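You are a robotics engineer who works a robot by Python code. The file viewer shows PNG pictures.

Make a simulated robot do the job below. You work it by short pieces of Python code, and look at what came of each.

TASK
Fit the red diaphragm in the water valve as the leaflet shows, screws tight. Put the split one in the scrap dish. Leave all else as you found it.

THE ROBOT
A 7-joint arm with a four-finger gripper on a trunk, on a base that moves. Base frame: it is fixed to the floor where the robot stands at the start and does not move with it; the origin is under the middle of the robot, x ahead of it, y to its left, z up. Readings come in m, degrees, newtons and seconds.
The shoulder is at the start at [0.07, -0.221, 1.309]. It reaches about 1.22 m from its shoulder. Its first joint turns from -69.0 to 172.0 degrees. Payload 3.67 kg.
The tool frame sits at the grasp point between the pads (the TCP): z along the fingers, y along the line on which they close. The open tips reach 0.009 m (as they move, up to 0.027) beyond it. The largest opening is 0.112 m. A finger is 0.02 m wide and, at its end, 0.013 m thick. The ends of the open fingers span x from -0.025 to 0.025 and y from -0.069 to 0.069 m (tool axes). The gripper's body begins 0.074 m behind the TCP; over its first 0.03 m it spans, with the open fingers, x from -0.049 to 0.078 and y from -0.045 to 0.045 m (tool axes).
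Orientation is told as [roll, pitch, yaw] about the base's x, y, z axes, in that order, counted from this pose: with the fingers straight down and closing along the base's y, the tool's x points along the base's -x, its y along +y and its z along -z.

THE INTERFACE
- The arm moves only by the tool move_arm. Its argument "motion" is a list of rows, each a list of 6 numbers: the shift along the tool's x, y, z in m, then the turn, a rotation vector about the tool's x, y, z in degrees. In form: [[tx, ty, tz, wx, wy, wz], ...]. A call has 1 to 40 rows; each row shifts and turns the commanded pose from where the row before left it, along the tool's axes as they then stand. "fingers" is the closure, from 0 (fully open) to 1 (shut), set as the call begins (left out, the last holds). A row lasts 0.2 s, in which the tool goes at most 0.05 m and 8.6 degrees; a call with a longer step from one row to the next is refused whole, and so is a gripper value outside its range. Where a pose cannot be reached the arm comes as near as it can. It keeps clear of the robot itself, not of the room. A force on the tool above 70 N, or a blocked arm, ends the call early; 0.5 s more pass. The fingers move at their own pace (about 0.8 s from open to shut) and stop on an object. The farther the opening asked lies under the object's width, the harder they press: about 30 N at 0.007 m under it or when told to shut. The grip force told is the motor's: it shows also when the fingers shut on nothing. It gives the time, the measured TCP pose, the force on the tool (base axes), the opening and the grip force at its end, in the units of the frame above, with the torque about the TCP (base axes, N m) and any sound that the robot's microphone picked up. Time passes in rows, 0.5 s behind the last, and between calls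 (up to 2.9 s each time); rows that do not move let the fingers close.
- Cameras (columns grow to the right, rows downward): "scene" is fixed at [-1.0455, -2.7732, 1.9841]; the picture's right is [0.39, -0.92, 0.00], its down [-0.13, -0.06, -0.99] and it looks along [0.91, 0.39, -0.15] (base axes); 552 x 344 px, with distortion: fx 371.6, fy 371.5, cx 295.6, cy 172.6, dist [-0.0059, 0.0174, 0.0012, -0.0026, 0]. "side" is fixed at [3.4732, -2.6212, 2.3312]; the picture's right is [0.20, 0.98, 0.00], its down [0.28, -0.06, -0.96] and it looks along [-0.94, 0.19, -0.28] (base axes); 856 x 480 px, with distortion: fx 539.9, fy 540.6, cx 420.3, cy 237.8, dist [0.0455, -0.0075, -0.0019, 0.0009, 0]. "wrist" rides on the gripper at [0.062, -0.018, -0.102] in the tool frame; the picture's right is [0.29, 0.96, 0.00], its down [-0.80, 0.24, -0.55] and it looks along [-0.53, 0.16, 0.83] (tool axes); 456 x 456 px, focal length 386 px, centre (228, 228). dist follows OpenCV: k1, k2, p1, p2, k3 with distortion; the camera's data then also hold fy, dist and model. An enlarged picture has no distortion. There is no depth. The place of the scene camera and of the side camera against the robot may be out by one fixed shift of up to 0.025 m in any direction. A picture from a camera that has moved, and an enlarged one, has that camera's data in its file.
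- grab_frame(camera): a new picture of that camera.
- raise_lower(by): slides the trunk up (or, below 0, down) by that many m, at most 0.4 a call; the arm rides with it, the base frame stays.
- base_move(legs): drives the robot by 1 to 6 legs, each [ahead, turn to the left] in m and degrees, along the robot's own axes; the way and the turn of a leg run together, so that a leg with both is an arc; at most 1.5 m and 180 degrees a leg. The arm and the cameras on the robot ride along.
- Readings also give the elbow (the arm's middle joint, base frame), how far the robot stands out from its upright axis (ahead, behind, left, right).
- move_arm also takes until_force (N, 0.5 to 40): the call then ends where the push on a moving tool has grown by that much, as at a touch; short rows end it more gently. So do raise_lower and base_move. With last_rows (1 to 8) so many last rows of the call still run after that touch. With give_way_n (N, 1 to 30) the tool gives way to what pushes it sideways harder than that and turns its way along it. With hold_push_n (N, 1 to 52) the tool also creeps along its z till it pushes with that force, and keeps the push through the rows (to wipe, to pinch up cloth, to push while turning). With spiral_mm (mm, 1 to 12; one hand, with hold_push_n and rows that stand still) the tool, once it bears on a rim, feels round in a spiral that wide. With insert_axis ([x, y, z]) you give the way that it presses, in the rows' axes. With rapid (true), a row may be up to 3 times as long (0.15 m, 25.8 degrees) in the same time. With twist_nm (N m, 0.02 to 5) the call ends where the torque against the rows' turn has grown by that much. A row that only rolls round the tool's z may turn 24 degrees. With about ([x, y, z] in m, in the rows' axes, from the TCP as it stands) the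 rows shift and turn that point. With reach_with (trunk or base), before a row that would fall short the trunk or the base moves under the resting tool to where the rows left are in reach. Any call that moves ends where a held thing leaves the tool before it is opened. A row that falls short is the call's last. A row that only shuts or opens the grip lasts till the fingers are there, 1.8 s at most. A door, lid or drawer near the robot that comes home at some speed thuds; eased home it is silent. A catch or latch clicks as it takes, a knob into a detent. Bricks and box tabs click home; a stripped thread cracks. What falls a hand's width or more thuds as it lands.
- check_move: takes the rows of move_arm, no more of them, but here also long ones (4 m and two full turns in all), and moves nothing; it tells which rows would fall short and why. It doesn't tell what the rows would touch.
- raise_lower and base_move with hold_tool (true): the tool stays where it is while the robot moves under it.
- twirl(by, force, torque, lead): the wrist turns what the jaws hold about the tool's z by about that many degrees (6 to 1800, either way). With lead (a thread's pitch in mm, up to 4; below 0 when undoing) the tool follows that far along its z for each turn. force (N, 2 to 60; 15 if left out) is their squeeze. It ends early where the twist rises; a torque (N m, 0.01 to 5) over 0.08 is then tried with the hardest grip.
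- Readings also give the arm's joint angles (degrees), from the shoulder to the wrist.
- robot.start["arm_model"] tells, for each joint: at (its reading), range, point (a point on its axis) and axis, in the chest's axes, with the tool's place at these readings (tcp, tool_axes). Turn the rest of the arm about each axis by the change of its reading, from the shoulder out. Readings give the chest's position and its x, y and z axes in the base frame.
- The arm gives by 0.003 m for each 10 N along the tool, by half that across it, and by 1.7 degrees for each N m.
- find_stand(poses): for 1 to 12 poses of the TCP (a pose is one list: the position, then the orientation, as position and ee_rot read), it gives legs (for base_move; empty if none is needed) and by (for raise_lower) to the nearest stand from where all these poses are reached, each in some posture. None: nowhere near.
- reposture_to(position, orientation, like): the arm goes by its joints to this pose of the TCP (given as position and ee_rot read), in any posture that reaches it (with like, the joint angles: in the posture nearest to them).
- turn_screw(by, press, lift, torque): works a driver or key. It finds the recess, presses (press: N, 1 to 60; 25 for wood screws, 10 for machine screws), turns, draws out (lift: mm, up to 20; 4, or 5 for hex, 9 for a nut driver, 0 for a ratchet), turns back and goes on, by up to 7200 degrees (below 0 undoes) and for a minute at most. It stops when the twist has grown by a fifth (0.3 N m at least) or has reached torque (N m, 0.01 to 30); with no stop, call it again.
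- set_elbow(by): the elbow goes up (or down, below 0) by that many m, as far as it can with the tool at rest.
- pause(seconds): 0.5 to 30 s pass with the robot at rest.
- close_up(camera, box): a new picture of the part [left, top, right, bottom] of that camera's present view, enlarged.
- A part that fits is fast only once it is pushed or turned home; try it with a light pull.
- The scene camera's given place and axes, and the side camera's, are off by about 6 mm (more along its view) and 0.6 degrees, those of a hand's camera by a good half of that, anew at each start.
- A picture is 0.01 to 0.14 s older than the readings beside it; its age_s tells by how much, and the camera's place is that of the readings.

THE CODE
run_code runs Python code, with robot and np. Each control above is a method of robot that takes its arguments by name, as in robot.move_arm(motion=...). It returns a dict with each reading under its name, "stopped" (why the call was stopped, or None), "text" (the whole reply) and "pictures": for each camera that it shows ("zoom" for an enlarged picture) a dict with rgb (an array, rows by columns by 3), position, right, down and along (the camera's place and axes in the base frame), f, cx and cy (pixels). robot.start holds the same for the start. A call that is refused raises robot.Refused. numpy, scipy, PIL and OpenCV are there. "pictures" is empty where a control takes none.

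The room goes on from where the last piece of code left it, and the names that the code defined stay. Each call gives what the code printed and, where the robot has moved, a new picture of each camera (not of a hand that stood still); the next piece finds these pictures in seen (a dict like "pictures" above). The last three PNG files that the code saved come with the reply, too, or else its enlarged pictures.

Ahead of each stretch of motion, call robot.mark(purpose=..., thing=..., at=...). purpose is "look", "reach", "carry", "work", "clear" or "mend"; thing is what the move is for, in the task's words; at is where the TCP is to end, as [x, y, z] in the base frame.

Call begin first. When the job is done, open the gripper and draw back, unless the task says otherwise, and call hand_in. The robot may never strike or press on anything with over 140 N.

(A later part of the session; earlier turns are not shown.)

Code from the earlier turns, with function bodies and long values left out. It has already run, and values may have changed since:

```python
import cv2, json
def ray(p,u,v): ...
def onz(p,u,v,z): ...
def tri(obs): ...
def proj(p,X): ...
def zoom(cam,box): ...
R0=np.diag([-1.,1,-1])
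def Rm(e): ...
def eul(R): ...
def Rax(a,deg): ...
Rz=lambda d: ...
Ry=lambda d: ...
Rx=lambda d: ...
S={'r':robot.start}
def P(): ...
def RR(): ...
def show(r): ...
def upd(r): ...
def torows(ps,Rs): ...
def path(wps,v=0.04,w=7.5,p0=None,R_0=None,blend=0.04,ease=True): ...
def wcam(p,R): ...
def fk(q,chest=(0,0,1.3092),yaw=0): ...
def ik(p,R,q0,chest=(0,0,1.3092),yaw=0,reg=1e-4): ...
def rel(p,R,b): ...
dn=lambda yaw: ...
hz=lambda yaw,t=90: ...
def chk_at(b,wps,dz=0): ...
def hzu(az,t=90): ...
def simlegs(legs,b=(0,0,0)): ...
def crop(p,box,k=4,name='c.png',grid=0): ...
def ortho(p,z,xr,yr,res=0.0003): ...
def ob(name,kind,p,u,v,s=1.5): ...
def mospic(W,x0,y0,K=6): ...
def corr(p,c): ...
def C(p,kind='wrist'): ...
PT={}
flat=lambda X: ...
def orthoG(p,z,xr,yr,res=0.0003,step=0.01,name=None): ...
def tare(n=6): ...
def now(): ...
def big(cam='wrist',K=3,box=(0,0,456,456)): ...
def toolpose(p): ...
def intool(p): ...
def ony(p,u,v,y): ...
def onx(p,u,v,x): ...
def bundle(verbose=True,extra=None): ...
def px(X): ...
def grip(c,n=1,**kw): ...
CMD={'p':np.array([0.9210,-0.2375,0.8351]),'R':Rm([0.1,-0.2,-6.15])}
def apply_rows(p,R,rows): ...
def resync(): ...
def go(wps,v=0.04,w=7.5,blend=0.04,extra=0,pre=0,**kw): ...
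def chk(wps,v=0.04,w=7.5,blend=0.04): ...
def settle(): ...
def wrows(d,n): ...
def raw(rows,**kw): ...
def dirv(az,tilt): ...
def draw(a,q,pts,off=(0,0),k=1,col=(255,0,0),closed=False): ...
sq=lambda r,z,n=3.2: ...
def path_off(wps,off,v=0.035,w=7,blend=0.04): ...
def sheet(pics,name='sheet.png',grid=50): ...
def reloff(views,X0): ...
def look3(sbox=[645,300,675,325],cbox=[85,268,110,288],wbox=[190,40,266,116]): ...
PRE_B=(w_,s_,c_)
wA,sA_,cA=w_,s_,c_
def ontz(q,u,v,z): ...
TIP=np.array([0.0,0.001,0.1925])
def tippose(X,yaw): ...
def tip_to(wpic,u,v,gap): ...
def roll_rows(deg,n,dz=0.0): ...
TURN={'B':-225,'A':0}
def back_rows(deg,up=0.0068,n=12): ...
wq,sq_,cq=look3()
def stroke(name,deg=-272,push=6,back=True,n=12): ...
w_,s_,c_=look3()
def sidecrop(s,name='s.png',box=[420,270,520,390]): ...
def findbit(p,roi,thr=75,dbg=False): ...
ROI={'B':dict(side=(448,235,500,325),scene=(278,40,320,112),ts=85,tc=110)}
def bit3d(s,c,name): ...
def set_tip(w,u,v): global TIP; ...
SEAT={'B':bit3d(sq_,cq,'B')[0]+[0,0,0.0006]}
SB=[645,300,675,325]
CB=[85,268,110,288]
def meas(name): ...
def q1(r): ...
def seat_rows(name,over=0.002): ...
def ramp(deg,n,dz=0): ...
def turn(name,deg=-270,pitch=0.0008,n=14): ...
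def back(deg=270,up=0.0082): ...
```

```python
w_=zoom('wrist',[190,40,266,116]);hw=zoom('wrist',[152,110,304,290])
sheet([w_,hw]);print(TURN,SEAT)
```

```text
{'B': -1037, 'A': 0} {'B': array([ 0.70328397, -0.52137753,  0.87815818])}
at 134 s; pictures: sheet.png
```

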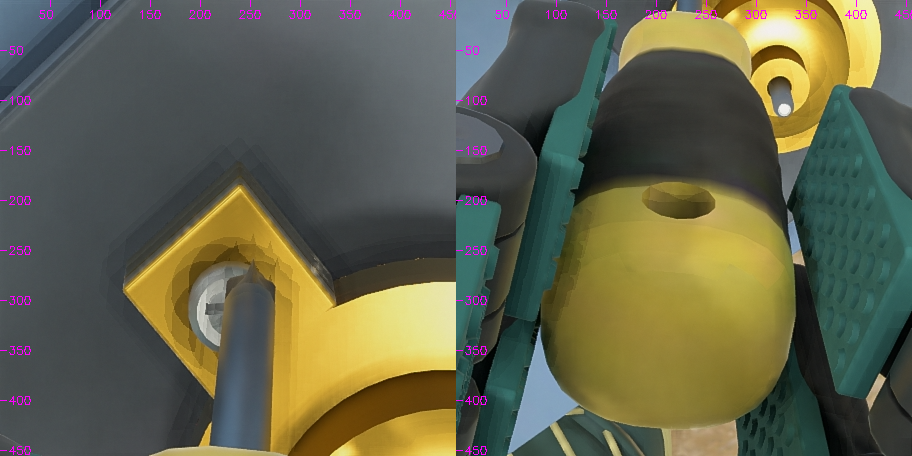

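```python
set_tip(w_,251,277)
SC={}
def start_screw(name,T):
    """hover state: commanded pose taken from the readings, tip in hand T, tip seen by the fixed cameras"""
    SC['yaw']=None;X,ok=meas(name);assert ok
    SC['p']=P();SC['R']=RR();SC['ds']=X-(SC['p']+SC['R']@np.array([T[0],T[1],0.179]))
    print('ds',SC['ds'].round(4))
def run_poses(ps,Rs,**kw):
    rows=torows([SC['p']]+ps,[SC['R']]+Rs)
    for r_ in rows:
        if abs(r_[3])<1e-6 and abs(r_[4])<1e-6: r_[3]=r_[4]=0.
    r=q1(robot.move_arm(motion=rows,**kw));SC['p'],SC['R']=ps[-1],Rs[-1];return r
T0=np.array([0,0.0006])
def stroke_poses(name,deg,pitch=0.0008,step=22.5,over=0.002):
    X,ok=meas(name);assert ok
    e=SEAT[name]-X;T=SC['R'].T@(X-SC['ds']-SC['p']);print(' hover off',(e*1e3).round(1),'tip in hand',(T[:2]*1e3).round(1))
    assert np.hypot(*e[:2])<0.007 and -0.014<e[2]<-0.0033
    ps=[];Rs=[];p=SC['p'].copy();R=SC['R'];dz=-e[2]+over
    lat=np.hypot(*e[:2])
    p=p+[e[0],e[1],0]
    if lat>0.0012: ps.append(p.copy());Rs.append(R)
    for f in(0.3,0.4,0.3): p=p-[0,0,dz*f];ps.append(p.copy());Rs.append(R)
    tipw=p+R@T;n=int(np.ceil(abs(deg)/step))+1;w=np.ones(n);w[0]=w[-1]=0.5
    for s in np.cumsum(w)/w.sum():
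        Rk=R@Rz(deg*s);Tk=np.r_[T[:2]*(1-s)+T0*s,T[2]]
        ps.append(tipw-[0,0,pitch*deg*s/360]-Rk@Tk);Rs.append(Rk)
    return ps,Rs
def turn(name,deg=-180,pitch=0.0008,**kw):
    ps,Rs=stroke_poses(name,deg,pitch,**kw);r=run_poses(ps,Rs)
    X,ok=meas(name);e=X-SEAT[name];print(' seated: moved mm',(e*1e3).round(2),'z',X[2].round(4))
    good=ok and not r['stopped'] and np.hypot(*e[:2])<0.0012 and abs(e[2]+pitch*deg/360)<0.0012
    if good: SEAT[name][2]=X[2];TURN[name]+=deg
    return good
def back(deg=180,up=0.0078):
    p=SC['p'];R=SC['R'];ps=[p+[0,0,up*0.65],p+[0,0,up]];Rs=[R,R];t=ps[-1]+R@np.r_[T0,0.179]
    n=int(np.ceil(abs(deg)/23.9))+(1 if abs(deg)>0 else 0);w=np.ones(n)
    if n:
        w[0]=w[-1]=0.5
        for s in np.cumsum(w)/w.sum():
            Rk=R@Rz(deg*s);ps.append(t-Rk@np.r_[T0,0.179]);Rs.append(Rk)
    return run_poses(ps,Rs)
start_screw('B',TIP*0.93)
if turn('B',-150):
    back()
    if turn('B'): back()
print(TURN);w_,s_,c_=look3()
```

```text
TIP [0.0007 0.005  0.1925]
ds [ 0.0027 -0.001   0.0018]
 hover off [-1.9  4.7 -5. ] tip in hand [0.6 4.6]
  t 136.4 z 1.0551 yaw -92.7 F [-1.0, -0.4, 6.9] Tz 0.01 
 seated: moved mm [-0.06  0.35  0.54] z 0.8787
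  t 139.2 z 1.0618 yaw 86.9 F [0.3, 0.8, -1.6] Tz -0.01 
 hover off [ 1.6  0.2 -5.6] tip in hand [0.3 2.2]
  t 142.2 z 1.0564 yaw -92.9 F [-2.2, -0.8, 5.1] Tz 0.02 
 seated: moved mm [-0.03  0.36  0.29] z 0.879
  t 144.8 z 1.0622 yaw 87.2 F [0.2, 0.7, 0.0] Tz -0.01 
{'B': -1367, 'A': 0}
at 145 s; pictures: scene, wrist, side, sheet.png
```

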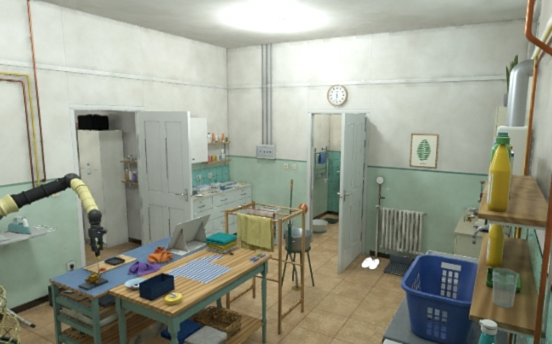

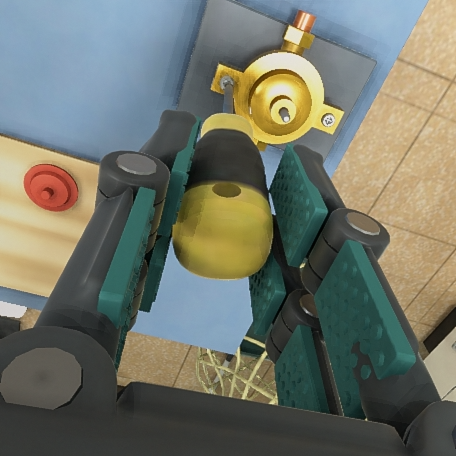

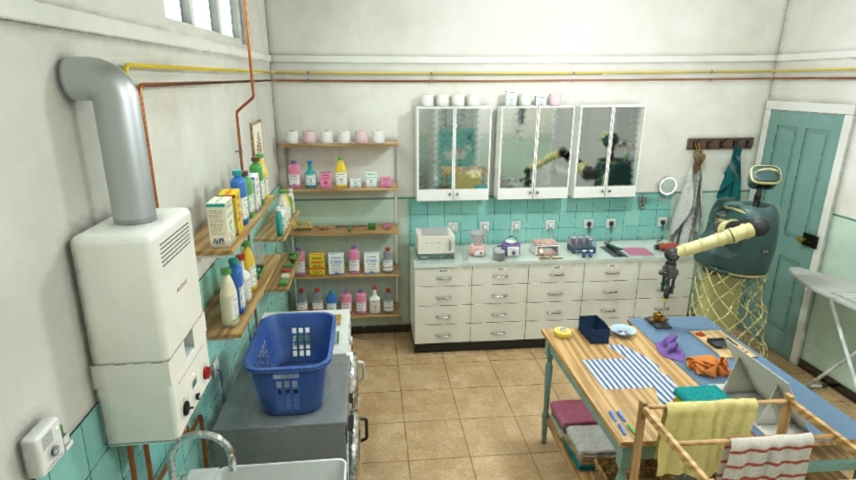

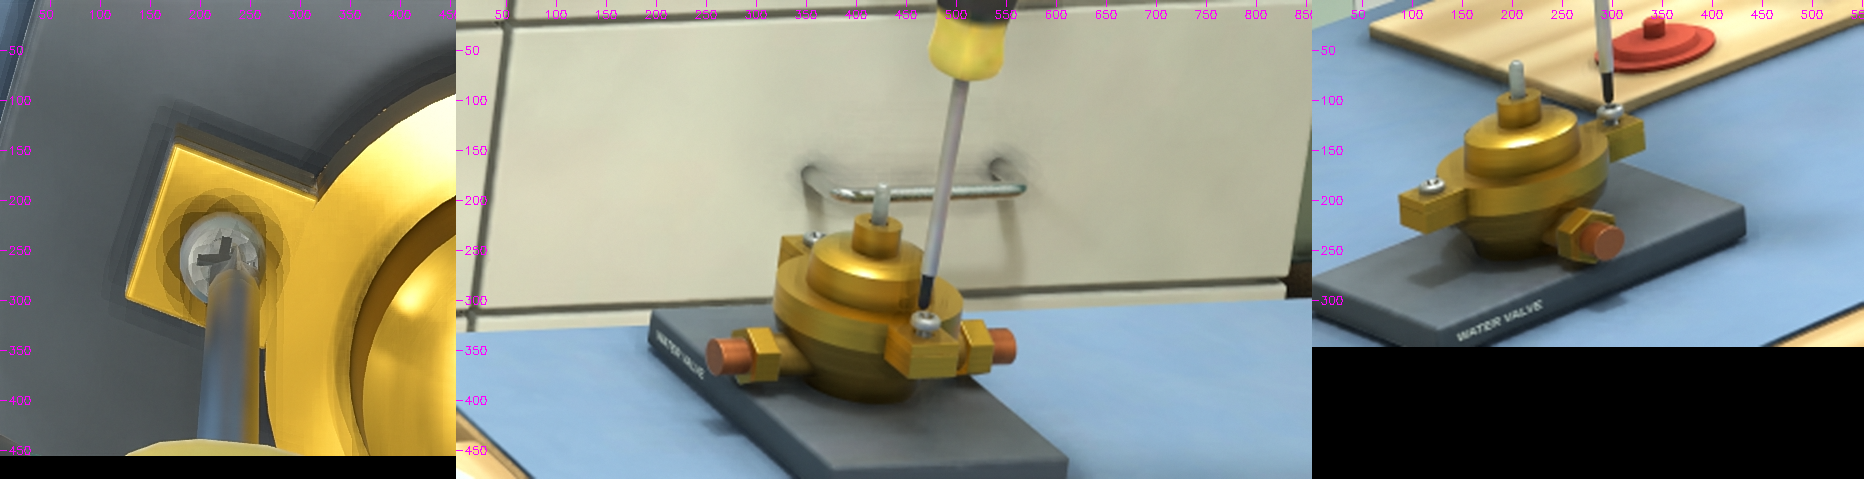

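```python
for i in range(4):
    z0=SEAT['B'][2]
    if not turn('B'): break
    if i<3: back()
print(TURN);w_,s_,c_=look3()
```

```text
hover off [ 0.9  0.6 -5.6] tip in hand [0.7 1.5]
  t 147.5 z 1.0569 yaw -92.8 F [-1.8, -1.5, 5.3] Tz 0.01 
 seated: moved mm [0.16 0.76 0.43] z 0.8794
  t 150.1 z 1.0617 yaw 87.2 F [-0.9, -0.2, -0.3] Tz 0.0 
 hover off [ 2.3 -1.6 -4.9] tip in hand [-1.5  2.9]
  t 153.3 z 1.0556 yaw -92.6 F [-1.6, 0.3, 4.0] Tz -0.01 
 seated: moved mm [-0.03  0.94  0.02] z 0.8794
  t 155.9 z 1.0625 yaw 87.3 F [-0.9, -0.4, -1.2] Tz 0.0 
 hover off [ 1.7 -1.  -6.5] tip in hand [-0.9  2.3]
  t 158.8 z 1.0553 yaw -93.2 F [-1.0, -0.8, 6.3] Tz 0.0 
 seated: moved mm [-0.25  0.59 -0.08] z 0.8793
  t 161.4 z 1.0612 yaw 87.1 F [0.1, -1.6, -1.4] Tz 0.02 
 hover off [ 1.8  0.1 -5.7] tip in hand [0.2 2.4]
  t 164.5 z 1.0575 yaw -92.7 F [-0.4, -1.8, 4.5] Tz 0.01 
 seated: moved mm [-0.38  0.78  0.03] z 0.8794
{'B': -2087, 'A': 0}
at 164 s; pictures: scene, wrist, side, sheet.png
```

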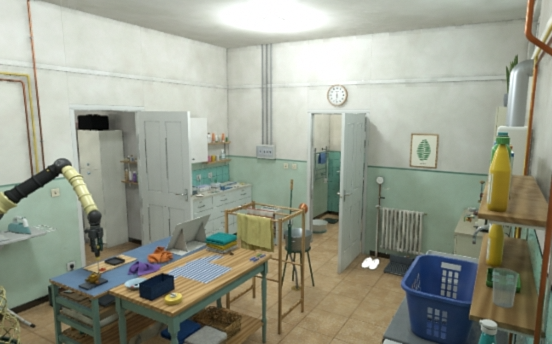

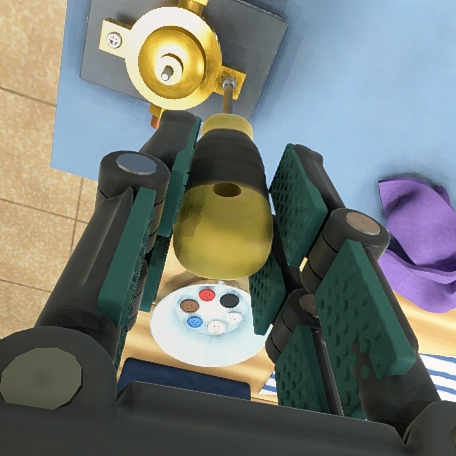

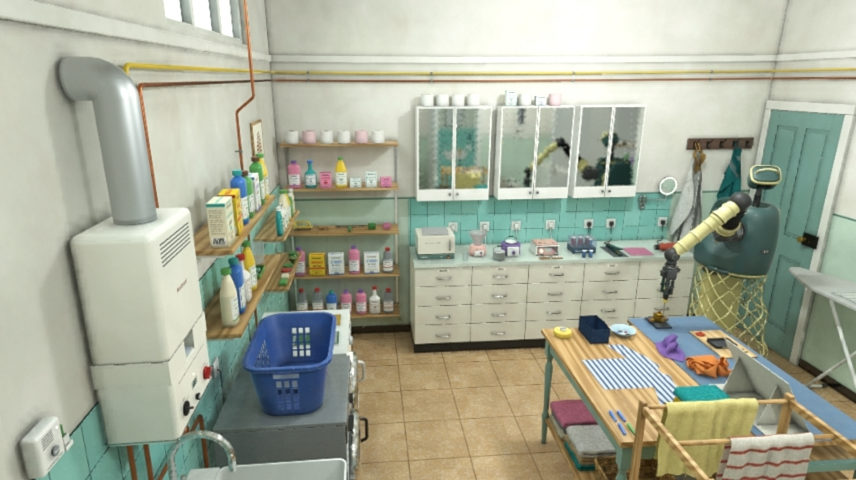

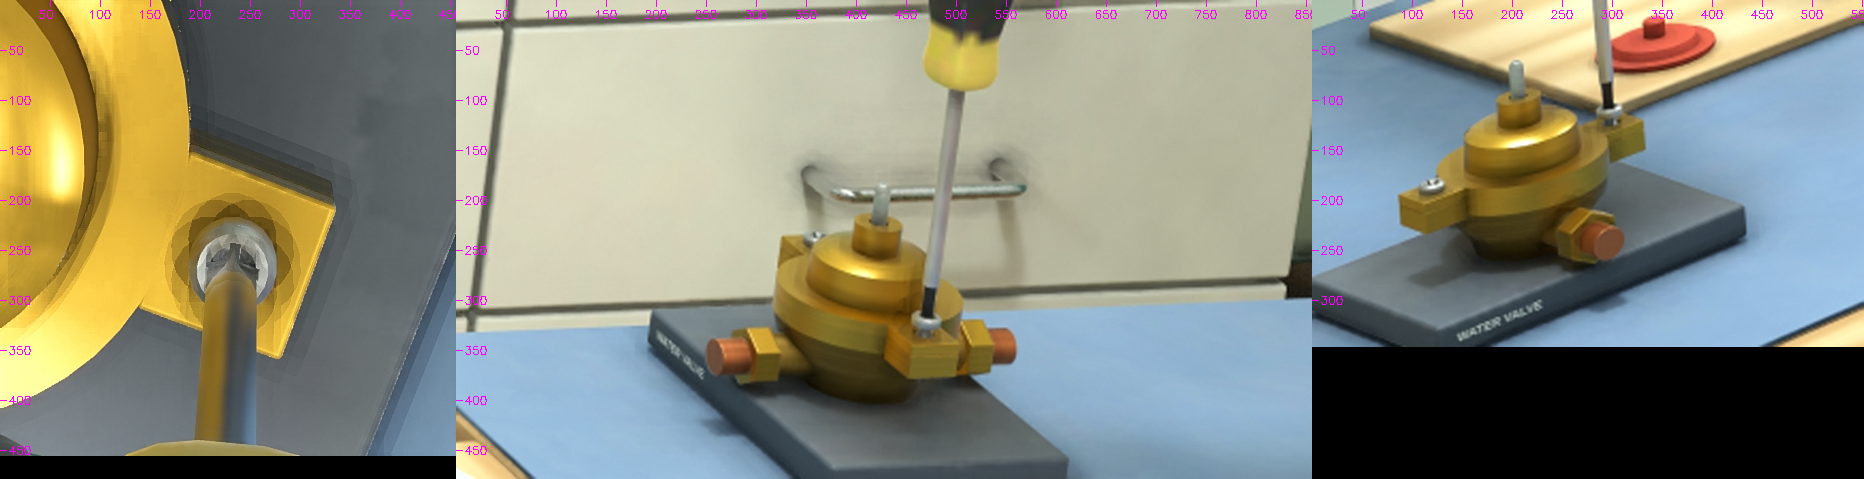

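```python
wa=zoom('wrist',[76,4,152,80]);crop(wa,[150,140,310,300],4,'a.png',10)
print('A',PT['sA'],'B',PT['sB'],SEAT)
for nm,p,k in(('side',s_,'side'),('scene',c_,'scene')): print(nm,proj(C(p,k),PT['sA']).round(),proj(C(p,k),PT['sA']+[0,0,0.012]).round(),proj(C(p,k),PT['sA']+[0,0,0.03]).round())
```

```text
A [ 0.61807176 -0.5117086   0.8632654 ] B [ 0.70373176 -0.52063758  0.86330891] {'B': array([ 0.70328397, -0.52137753,  0.87937254])}
side [361. 236.] [365. 209.] [370. 168.]
scene [121. 182.] [119. 157.] [117. 120.]
at 164 s; pictures: a.png
```

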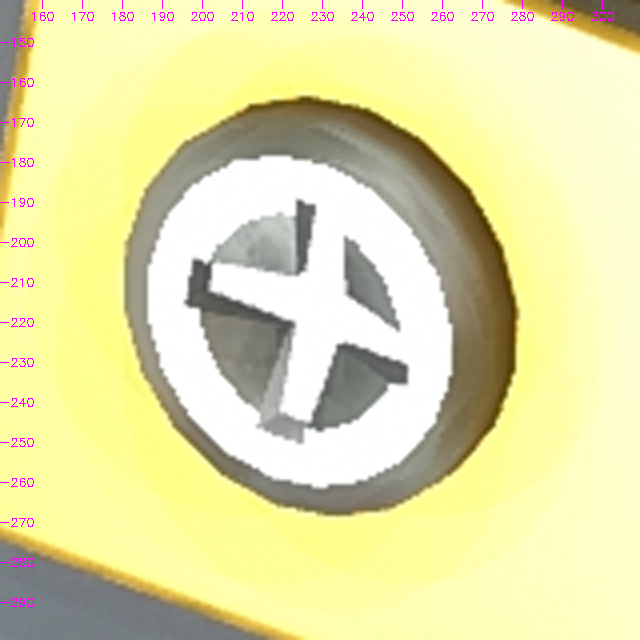

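```python
q=C(wa);zt=PT['sA'][2]
a,b=[onz(q,u,v,zt) for u,v in[(196,215.5),(251,235.5)]];az1=np.degrees(np.arctan2(*(a-b)[1::-1]))
a,b=[onz(q,u,v,zt) for u,v in[(224,189.5),(214,245)]];az2=np.degrees(np.arctan2(*(a-b)[1::-1]));print(az1,az2)
ob('sA','wrist',wa,224.3,219.7,1.5);bundle(['sA','sB'],flat)
caz=np.mean([(az1+45)%90-45,(az2+45)%90-45]);yawA=caz-9.7-180;print(caz,yawA)
SEAT['A']=np.r_[SEAT['B'][:2]+(PT['sA']-PT['sB'])[:2],0.8755];print(SEAT)
ROI['A']=dict(side=(345,150,392,232),scene=(100,100,142,176),ts=85,tc=100)
def hop(name,yaw,hover=0.0075,rise=0.058):
    p=SC['p'];R=SC['R'];Tt=np.r_[0,0.002,0.179];t=p+R@Tt;y0=eul(R)[2]
    tgt=SEAT[name]-SC['ds']+[0,0,hover];zt=max(t[2],tgt[2]);ztop=0.8755+rise
    dy=yaw-y0
    key=np.array([t,[*(t[:2]*0.97+tgt[:2]*0.03),ztop-0.01],[*(t[:2]*0.5+tgt[:2]*0.5),ztop+0.005],[*(t[:2]*0.03+tgt[:2]*0.97),ztop-0.01],tgt])
    rows,o=path([(k,R) for k in key[1:]],0.022,7,t,R,blend=0.015);n=len(o)-1
    fr=np.clip((np.arange(1,n+1)-1.5)/(n-2.5),0,1)
    Rs=[R@Rz(-dy*f) for f in fr];ps=[o[i+1][0]-Rs[i]@Tt for i in range(n)]
    print(np.array([x[0] for x in o]).round(3),dy/(n-2.5))
    return ps,Rs
ps,Rs=hop('A',yawA)
print(robot.check_move(motion=torows([SC['p']]+ps,[SC['R']]+Rs))['text'])
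robot.mark(purpose='carry',thing='screwdriver',at=ps[-1].tolist())
run_poses(ps,Rs);w_,s_,c_=look3();print(bit3d(s_,c_,'A'))
```

```text
174.5993057562266 83.77081068422028
  resid pin wrist [-2.8 -2.3]
  resid b0 scene [5.1 1.7]
  resid pl_pm wrist [-2.2 -2.9]
  resid pl_mm wrist [0.6 9.7]
  resid b1 wrist [-2.3 -4.6]
  resid shaft1 scene [-7.2 -0.7]
  resid pl_mp wrist [-3.6  3. ]
  resid pl_mp wrist [1.2 7.9]
  resid sB wrist [5.  3.8]
  resid red wrist [0.6 1.6]
  resid sB wrist [ 8.3 -8.5]
cost 49.5 wrist [ 0.1 -3.2 -5.1] [0.03 0.18 0.35] sd [0.4 0.5 0.6] [0.08 0.07 0.07] pad [0.0237 0.0239]
sA [ 0.6182 -0.5113  0.8631] [0.4 0.3 0.7]
sB [ 0.7038 -0.5206  0.8632] [0.3 0.4 0.7]
-5.814941779776547 -195.51494177977654
{'B': array([ 0.70328397, -0.52137753,  0.87937254]), 'A': array([ 0.6177164 , -0.51208502,  0.8755    ])}
[[ 0.702 -0.52   0.877]
 [ 0.701 -0.52   0.887]
 [ 0.7   -0.52   0.907]
 [ 0.694 -0.52   0.923]
 [ 0.679 -0.518  0.931]
 [ 0.66  -0.516  0.936]
 [ 0.642 -0.514  0.932]
 [ 0.625 -0.512  0.925]
 [ 0.617 -0.511  0.91 ]
 [ 0.616 -0.511  0.891]
 [ 0.615 -0.511  0.881]] -13.695330608969083
every row is in reach
Traceback (most recent call last):
  File "code47", line 22, in <module>
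    run_poses(ps,Rs);w_,s_,c_=look3();print(bit3d(s_,c_,'A'))
    ~~~~~~~~~^^^^^^^
  File "code44", line 13, in run_poses
    r=q1(robot.move_arm(motion=rows,**kw));SC['p'],SC['R']=ps[-1],Rs[-1];return r
         ~~~~~~~~~~~~~~^^^^^^^^^^^^^^^^^^
Refused: row 3 steps farther than a row can; nothing moved
at 164 s; pictures: scene, wrist, side
```

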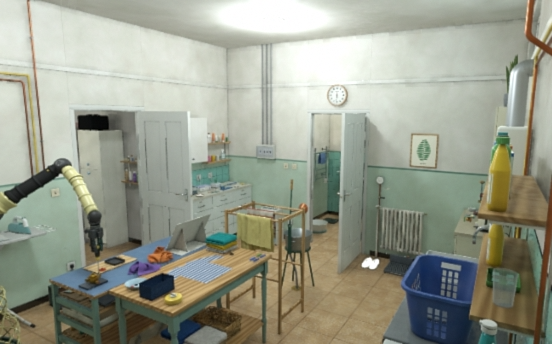

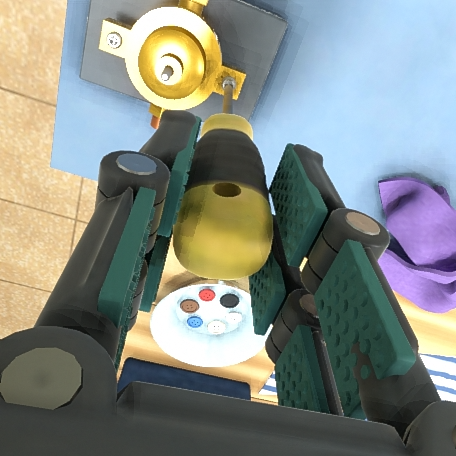

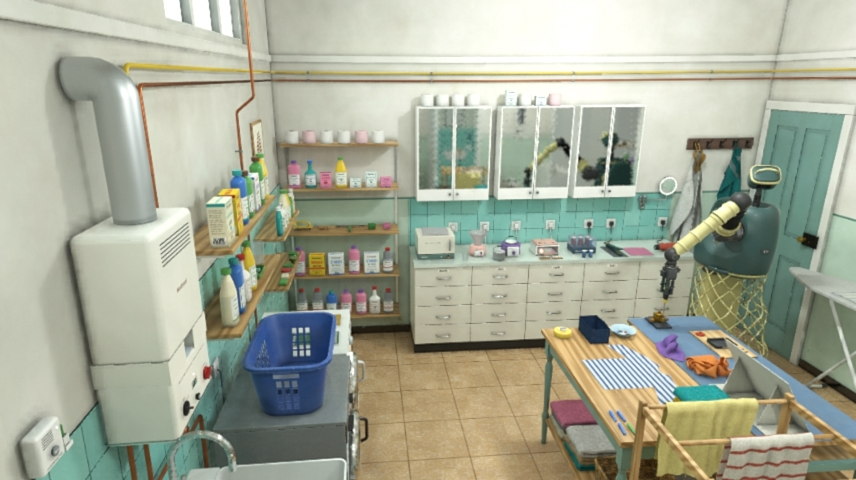

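```python
def hop(name,yaw,hover=0.0075,rise=0.058):
    p=SC['p'];R=SC['R'];Tt=np.r_[0,0.002,0.179];t=p+R@Tt;y0=eul(R)[2]
    tgt=SEAT[name]-SC['ds']+[0,0,hover];ztop=0.8755+rise
    dy=(yaw-y0+180)%360-180
    key=np.array([t,[*(t[:2]*0.97+tgt[:2]*0.03),ztop-0.01],[*(t[:2]*0.5+tgt[:2]*0.5),ztop+0.005],[*(t[:2]*0.03+tgt[:2]*0.97),ztop-0.01],tgt])
    v=0.024
    while True:
        rows,o=path([(k,R) for k in key[1:]],v,7,t,R,blend=0.015);n=len(o)-1
        if abs(dy)/(n-2.5)<8.4: break
        v*=0.96
    fr=np.clip((np.arange(1,n+1)-1.5)/(n-2.5),0,1)
    Rs=[R@Rz(-dy*f) for f in fr];ps=[o[i+1][0]-Rs[i]@Tt for i in range(n)]
    return ps,Rs
ps,Rs=hop('A',yawA)
run_poses(ps,Rs);w_,s_,c_=look3();print(bit3d(s_,c_,'A'))
```

```text
t 167.9 z 1.0582 yaw 164.4 F [0.0, -0.1, -1.2] Tz 0.03 
(array([ 0.61701585, -0.51033546,  0.88084438]), (array([367.1, 195.4]), array([114.2, 145.4]), np.float64(11.25), np.float64(12.125), [0.0004, 0.0004]))
at 168 s; pictures: scene, wrist, side, sheet.png
```

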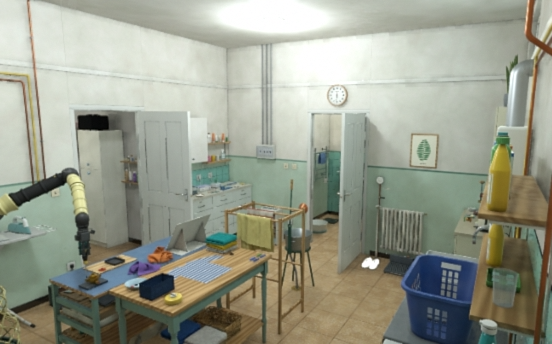

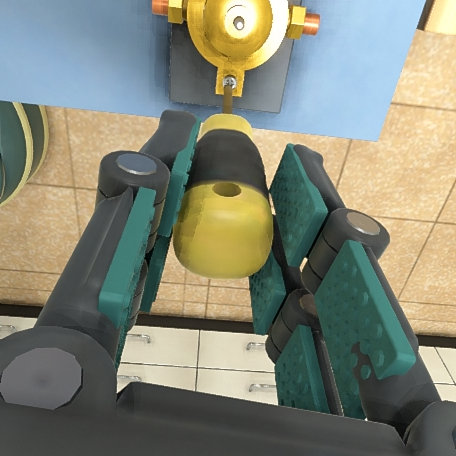

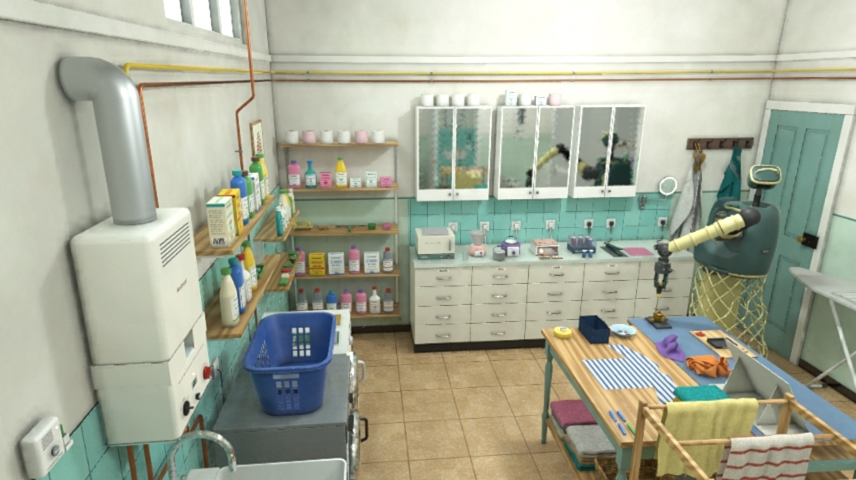

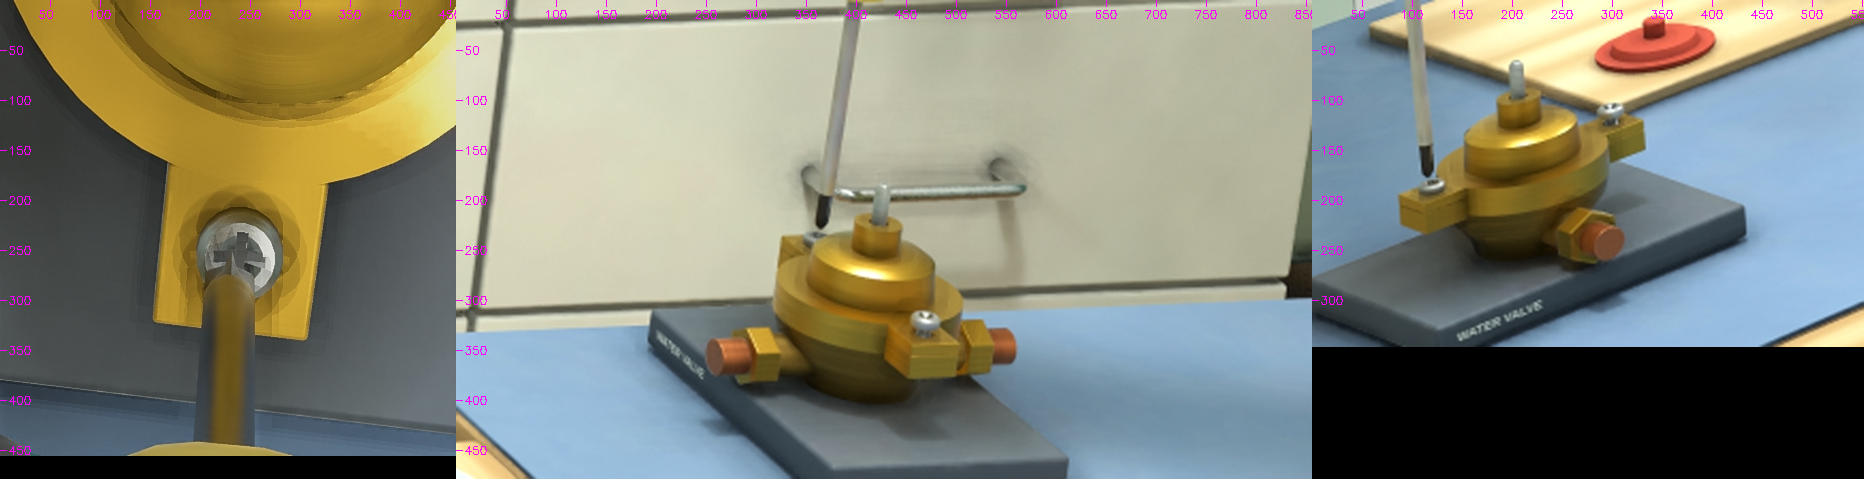

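```python
set_tip(w_,229,269);SEAT['A'][:2]+=[-0.0002,0.0002]
X,ok=meas('A');SC['ds']=X-(SC['p']+SC['R']@np.r_[TIP[:2]*0.93,0.179]);print(SC['ds'])
robot.mark(purpose='work',thing='screw',at=(SC['p']-[0,0,0.006]).tolist())
ps,Rs=stroke_poses('A',-8,step=8,over=0.0045)
ps=ps[:-2];Rs=Rs[:-2];pS=ps[-1];RS=Rs[-1];tw=pS+RS@TIP
def at_ang(a): R=RS@Rz(a);return tw-R@TIP,R
r=run_poses(ps+[at_ang(-7)[0]],Rs+[at_ang(-7)[1]]);X,ok=meas('A');print((X-SEAT['A'])*1e3)
if abs(X[2]-SEAT['A'][2])<0.0012:
    SEAT['A']=X.copy()
    for a in(-13,-20,-28):
        r=run_poses([at_ang(a)[0]],[at_ang(a)[1]])
        if r['torque'][2]>-0.06 and a<-15: break
    TURN['A']=a
w_,s_,c_=look3()
```

```text
TIP [0.0007 0.002  0.1925]
[ 0.00126213  0.00086121 -0.00037728]
 hover off [ 0.5 -1.5 -5.3] tip in hand [0.7 1.9]
  t 169.2 z 1.0516 yaw 171.4 F [0.5, 0.1, 12.1] Tz -0.04 
[-0.06085496  0.50738811 -0.42107638]
  t 169.9 z 1.0523 yaw 177.4 F [-0.7, -0.8, 11.9] Tz -0.01 
  t 170.5 z 1.0529 yaw -175.7 F [1.1, -0.3, 12.2] Tz -0.03
at 170 s; pictures: scene, wrist, side, sheet.png
```

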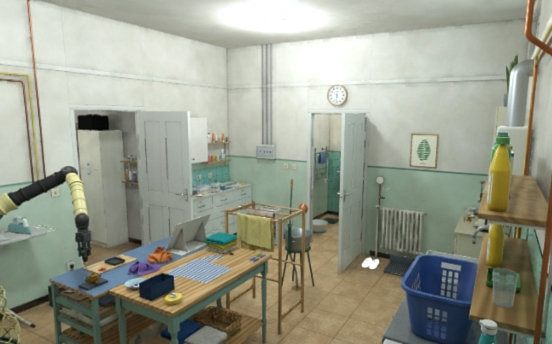

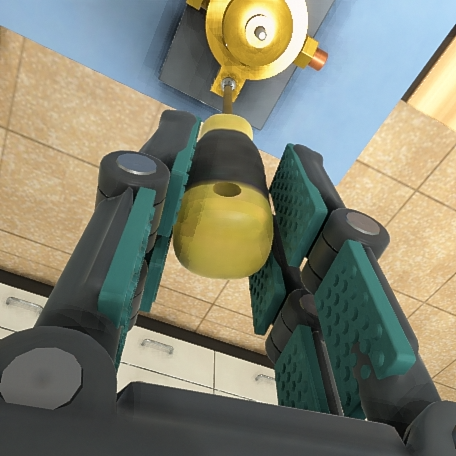

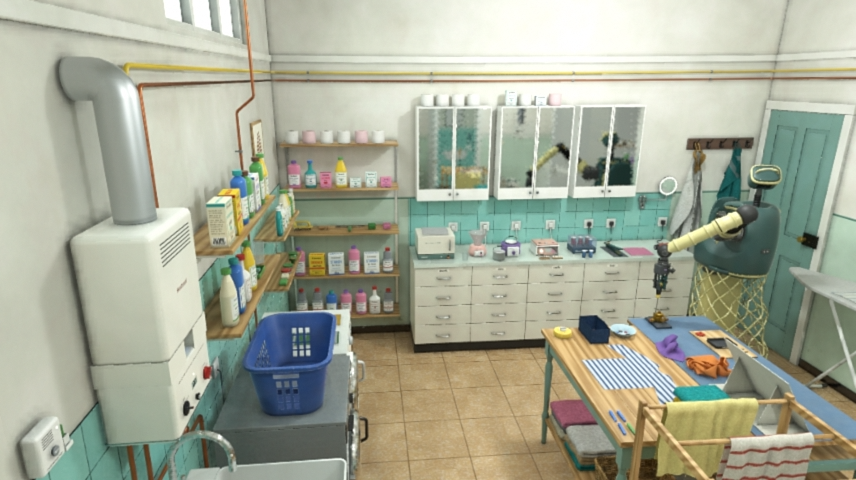

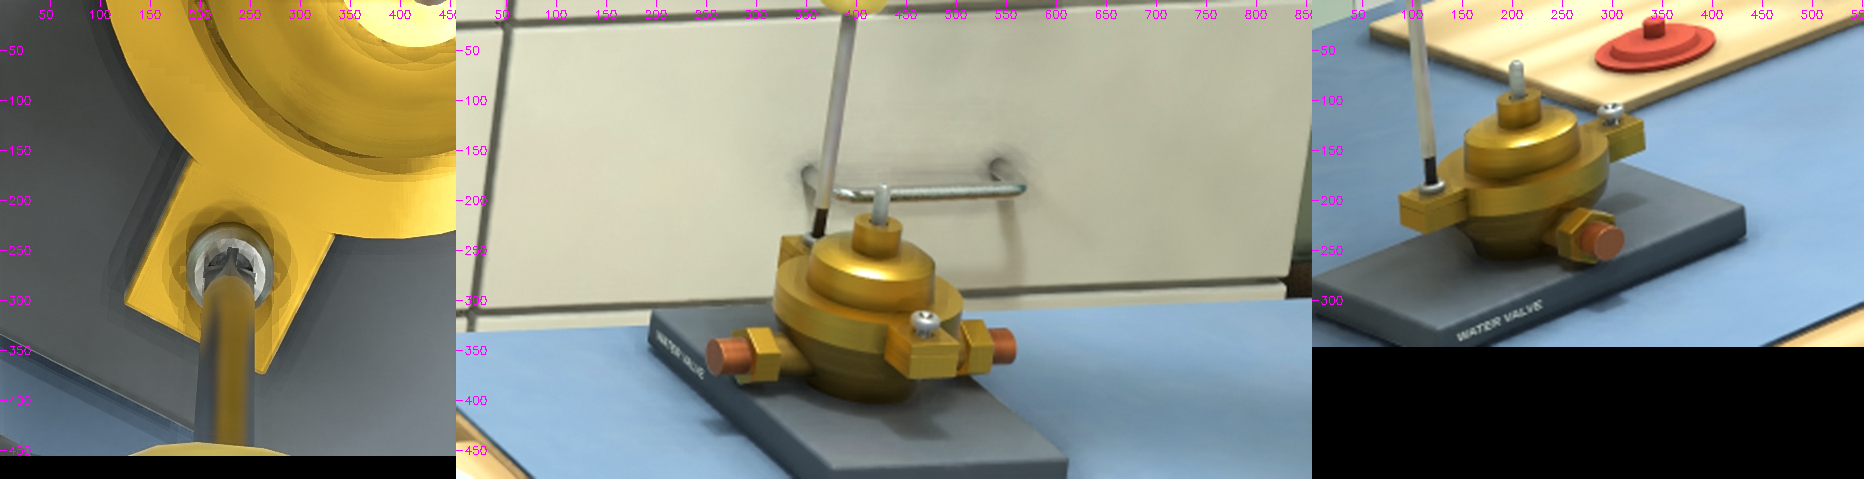

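```python
ps=[];Rs=[]
for s in(0.25,0.5,0.75,1.0):
    R=RS@Rz(-20-85*s);ps.append(tw+[0,0,0.002*s]-R@np.r_[TIP[:2]*(1-s)+T0*s,TIP[2]]);Rs.append(R)
run_poses(ps,Rs);TURN['A']=-105;ZA0=SEAT['A'][2];X,ok=meas('A');print((X-SEAT['A'])*1e3);SEAT['A'][2]=X[2]
for i in range(10):
    back();z0=SEAT['A'][2]
    if not turn('A'): break
    print(' total',TURN['A'],'rise',round((SEAT['A'][2]-ZA0)*1e3,2))
    if TURN['A']<=-1700 and SEAT['A'][2]-z0<0.00025: break
w_,s_,c_=look3()
```

```text
t 171.7 z 1.0516 yaw -90.9 F [-1.2, 0.1, 6.1] Tz 0.01 
[ 0.01426543 -0.09619369  0.24588265]
  t 174.5 z 1.0581 yaw 89.2 F [0.4, 0.7, -0.5] Tz -0.02 
 hover off [ 1.7  2.1 -4.6] tip in hand [1.4 2.4]
  t 177.5 z 1.0532 yaw -90.6 F [-0.8, -1.0, 7.0] Tz 0.0 
 seated: moved mm [ 0.13 -0.09  0.47] z 0.8758
 total -285 rise 0.71
  t 180.2 z 1.0593 yaw 89.3 F [0.6, 0.1, 0.0] Tz -0.03 
 hover off [ 0.3  1.3 -6.7] tip in hand [1.3 0.9]
  t 183.2 z 1.0543 yaw -90.9 F [-0.1, -0.9, 10.9] Tz -0.02 
 seated: moved mm [-0.05 -0.13  0.52] z 0.8763
 total -465 rise 1.24
  t 185.9 z 1.057 yaw 89.3 F [0.6, -1.1, -1.3] Tz -0.02 
 hover off [ 1.2  0.7 -3.6] tip in hand [0.7 1.8]
  t 189.0 z 1.0536 yaw -90.4 F [-1.0, -2.0, 7.7] Tz -0.01 
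 seated: moved mm [ 0.07 -0.02  0.57] z 0.8769
 total -645 rise 1.8
  t 191.6 z 1.0619 yaw 89.2 F [-0.2, 0.1, -0.1] Tz -0.01 
 hover off [ 0.8 -0.4 -6.2] tip in hand [-0.4  1.4]
  t 194.4 z 1.0543 yaw -90.4 F [-0.6, 0.1, 9.5] Tz 0.0 
 seated: moved mm [ 0.03 -0.14  0.43] z 0.8773
 total -825 rise 2.23
  t 197.0 z 1.0604 yaw 89.3 F [0.0, 0.4, -0.3] Tz -0.02 
 hover off [ 2.3  0.2 -5.4] tip in hand [0.3 2.9]
  t 200.1 z 1.0548 yaw -90.4 F [-0.6, -1.7, 7.1] Tz 0.02 
 seated: moved mm [-0.   -0.01  0.5 ] z 0.8778
 total -1005 rise 2.73
  t 202.8 z 1.0605 yaw 89.3 F [0.0, 0.2, -0.7] Tz -0.02 
 hover off [ 2.2 -0.2 -5.3] tip in hand [-0.2  2.8]
  t 205.7 z 1.0557 yaw -90.2 F [0.4, -2.3, 4.0] Tz -0.02 
 seated: moved mm [ 0.03 -0.11  0.48] z 0.8783
 total -1185 rise 3.21
  t 208.4 z 1.0605 yaw 89.2 F [-0.2, -0.3, -0.7] Tz 0.01 
 hover off [ 2.5  0.3 -5. ] tip in hand [0.3 3.1]
  t 211.4 z 1.0561 yaw -90.7 F [1.1, -1.5, 4.5] Tz 0.0 
 seated: moved mm [-0.08 -0.07  0.57] z 0.8789
 total -1365 rise 3.78
  t 214.0 z 1.0617 yaw 89.5 F [-0.4, 0.6, -0.4] Tz 0.01 
 hover off [ 2.7 -0.8 -5.3] tip in hand [-0.7  3.3]
  t 217.0 z 1.057 yaw -90.4 F [1.2, -1.4, 4.8] Tz 0.01 
 seated: moved mm [-0.33  0.22  0.13] z 0.879
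 total -1545 rise 3.91
  t 219.7 z 1.0618 yaw 89.2 F [0.3, 0.2, 0.1] Tz -0.01 
 hover off [ 1.7 -0.1 -5. ] tip in hand [-0.1  2.3]
  t 222.6 z 1.0564 yaw -90.5 F [0.0, -0.9, 4.1] Tz -0.03 
 seated: moved mm [-0.3   0.51  0.02] z 0.879
 total -1725 rise 3.93
at 223 s; pictures: scene, wrist, side, sheet.png
```

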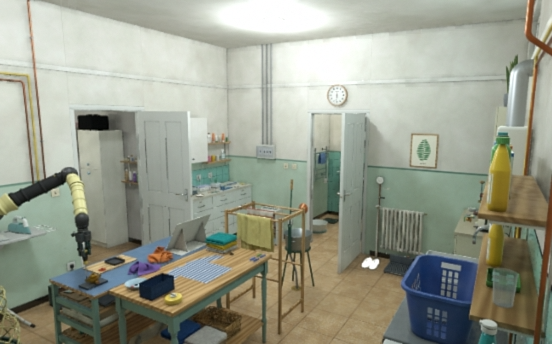

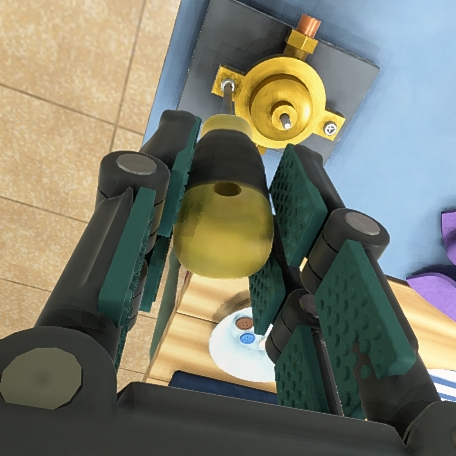

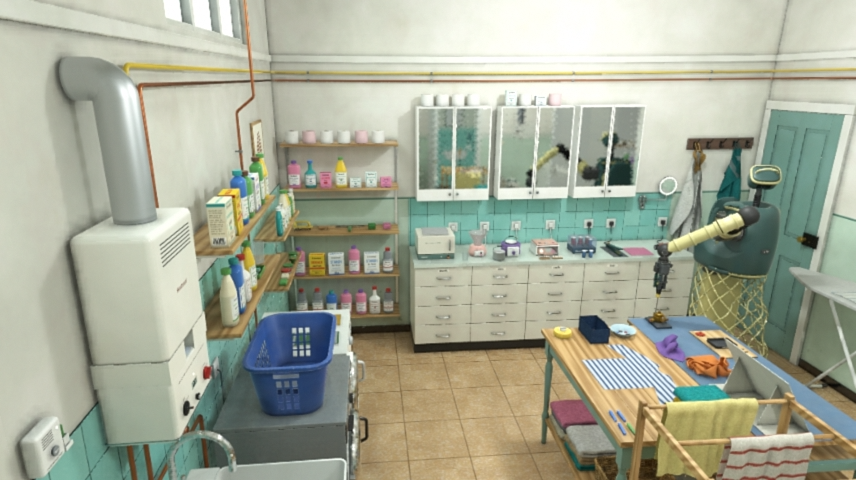

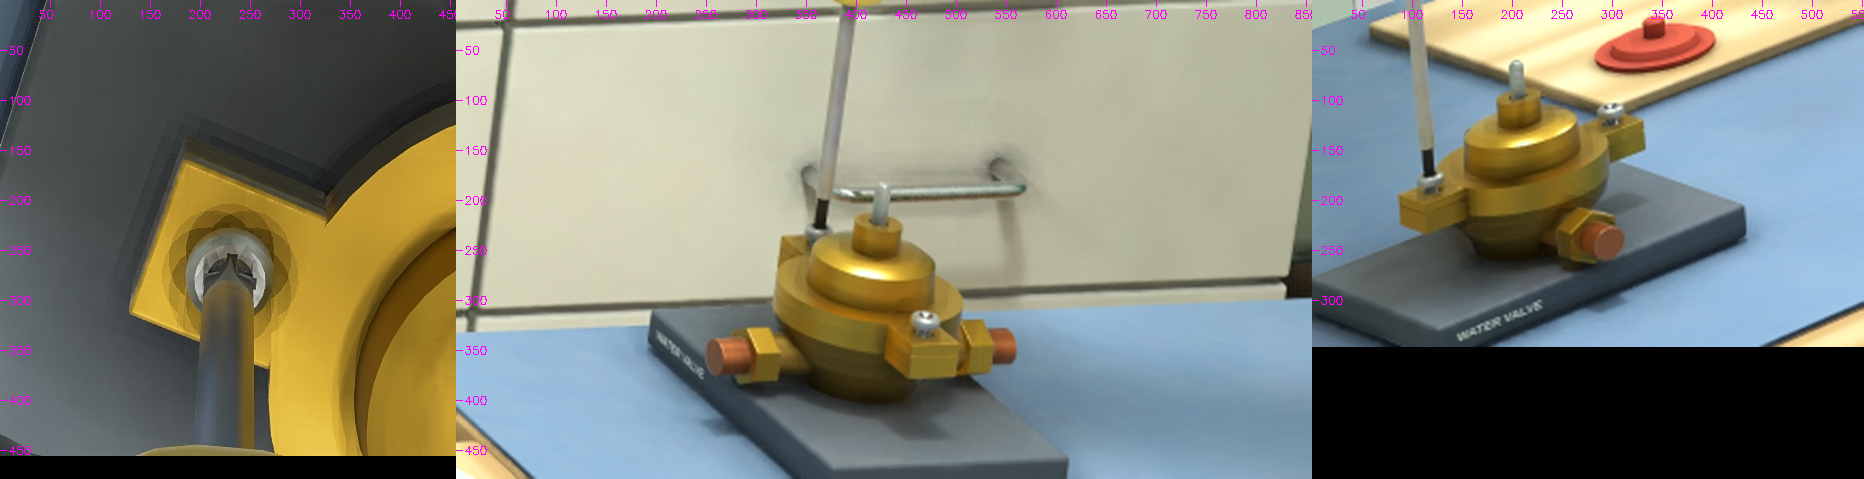

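```python
CMD['p']=SC['p'].copy()+[0.001,0.0005,0];CMD['R']=SC['R'].copy();print(CMD['p'],P())
TIP=np.array([0,0.002,0.1925])
t0=CMD['p']+CMD['R']@TIP;RH=hzu(-95.7,86.4);pH=np.array([0.7315,-0.1245,0.8186])
tend=pH+RH@TIP+[0,0,0.015]
best=None
for mid in (Rz(-95.7)@Ry(-20)@Rz(90)@R0,Rz(-95.7)@Ry(-20)@Rz(-90)@R0):
    wps=[(t0+[0,0,0.045],CMD['R']),(np.array([0.64,-0.44,0.92]),mid),(tend+[0,-0.02,0.03],hzu(-95.7,72)),(tend,RH)]
    rows,o=path_off(wps,TIP,v=0.03,w=8.2,blend=0.03)
    print(eul(mid).round(),len(rows),max(np.linalg.norm(r[:3]) for r in rows),max(np.linalg.norm(r[3:]) for r in rows),robot.check_move(motion=rows)['text'])
    if best is None: best=(rows,o)
print(np.array([np.r_[p,p-R@TIP] for p,R in best[1]]).round(3)[::2])
```

```text
[ 0.61687807 -0.51158717  1.06111864] [ 0.6158 -0.5079  1.0564]
[-20.   0.  -6.] 28 0.04161662217717308 7.942927101039629 every row is in reach
[ 20.   0. 174.] 29 0.04184450379041832 8.01966203077277 would fall short: row 17, 18, 19, 20, 21, 22, 23, 24, 25, 26, 27, 28, 29 (row 17: joint 4 at its end (1 is at the shoulder); short by 0.016 m and 5.0 degrees; another posture of the arm reaches the last pose; with reach_with the robot looks for a place from which the rows are in reach)
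[[ 0.619 -0.512  0.869  0.617 -0.512  1.061]
 [ 0.619 -0.51   0.905  0.619 -0.509  1.097]
 [ 0.622 -0.499  0.915  0.629 -0.489  1.107]
 [ 0.626 -0.486  0.916  0.639 -0.465  1.107]
 [ 0.63  -0.473  0.917  0.645 -0.439  1.106]
 [ 0.634 -0.459  0.918  0.648 -0.413  1.104]
 [ 0.638 -0.446  0.919  0.648 -0.388  1.103]
 [ 0.646 -0.431  0.914  0.664 -0.358  1.091]
 [ 0.657 -0.415  0.904  0.693 -0.321  1.068]
 [ 0.668 -0.399  0.893  0.716 -0.283  1.039]
 [ 0.679 -0.382  0.882  0.73  -0.245  1.007]
 [ 0.69  -0.366  0.871  0.737 -0.209  0.973]
 [ 0.701 -0.349  0.861  0.737 -0.177  0.939]
 [ 0.71  -0.332  0.845  0.732 -0.147  0.894]
 [ 0.71  -0.315  0.822  0.732 -0.124  0.834]]
at 223 s; pictures: scene, wrist, side
```

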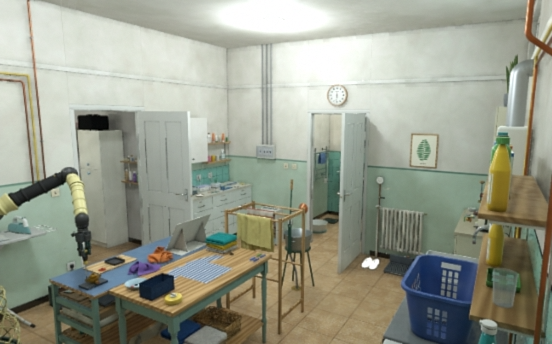

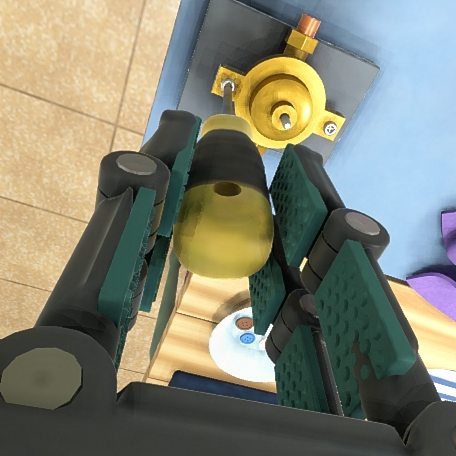

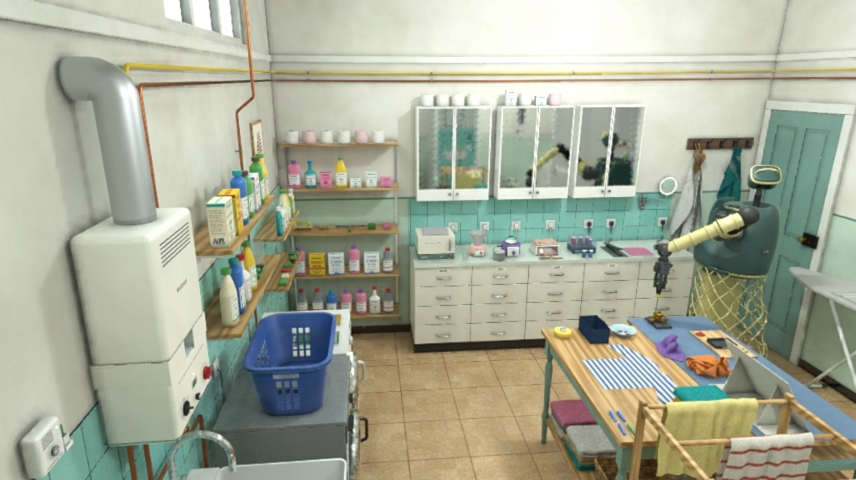

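```python
pp,Rr=toolpose(seen['wrist']);CMD['p']=(pp+P())/2-[0,0,0.0012];print(CMD['p'])
t0=CMD['p']+CMD['R']@TIP
wps=[(t0+[0,0,0.048],CMD['R']),(np.array([0.64,-0.44,0.92]),Rz(-95.7)@Ry(-20)@Rz(90)@R0),(tend+[0,-0.02,0.03],hzu(-95.7,72)),(tend,RH)]
rows,o=path_off(wps,TIP,v=0.03,w=8.2,blend=0.03)
robot.mark(purpose='carry',thing='screwdriver',at=pH.tolist())
r=raw(rows+[[0.]*6]);W11=settle()
s1=zoom('side',[690,300,770,345]);s2=zoom('scene',CB);sheet([s1,s2])
```

```text
[ 0.61562895 -0.50828148  1.05464174]
t 232.3 pos [0.7301, -0.1273, 0.8319] rot [0.7, 86.4, 84.9] F [-0.5, -0.6, -0.6] T [0.06, 0.01, 0.02] open 0.0316 grip 28.4 q [92.3, -14.1, -6.5, 116.5, -78.1, -73.4, 21.9] stopped None
   meas-cmd mm [-1.4 -2.8 -1.7]
   cam-cmd mm [-1.2 -4.1 -1.3] deg [-0.09  0.05 -0.04]
at 232 s; pictures: scene, wrist, side, sheet.png
```

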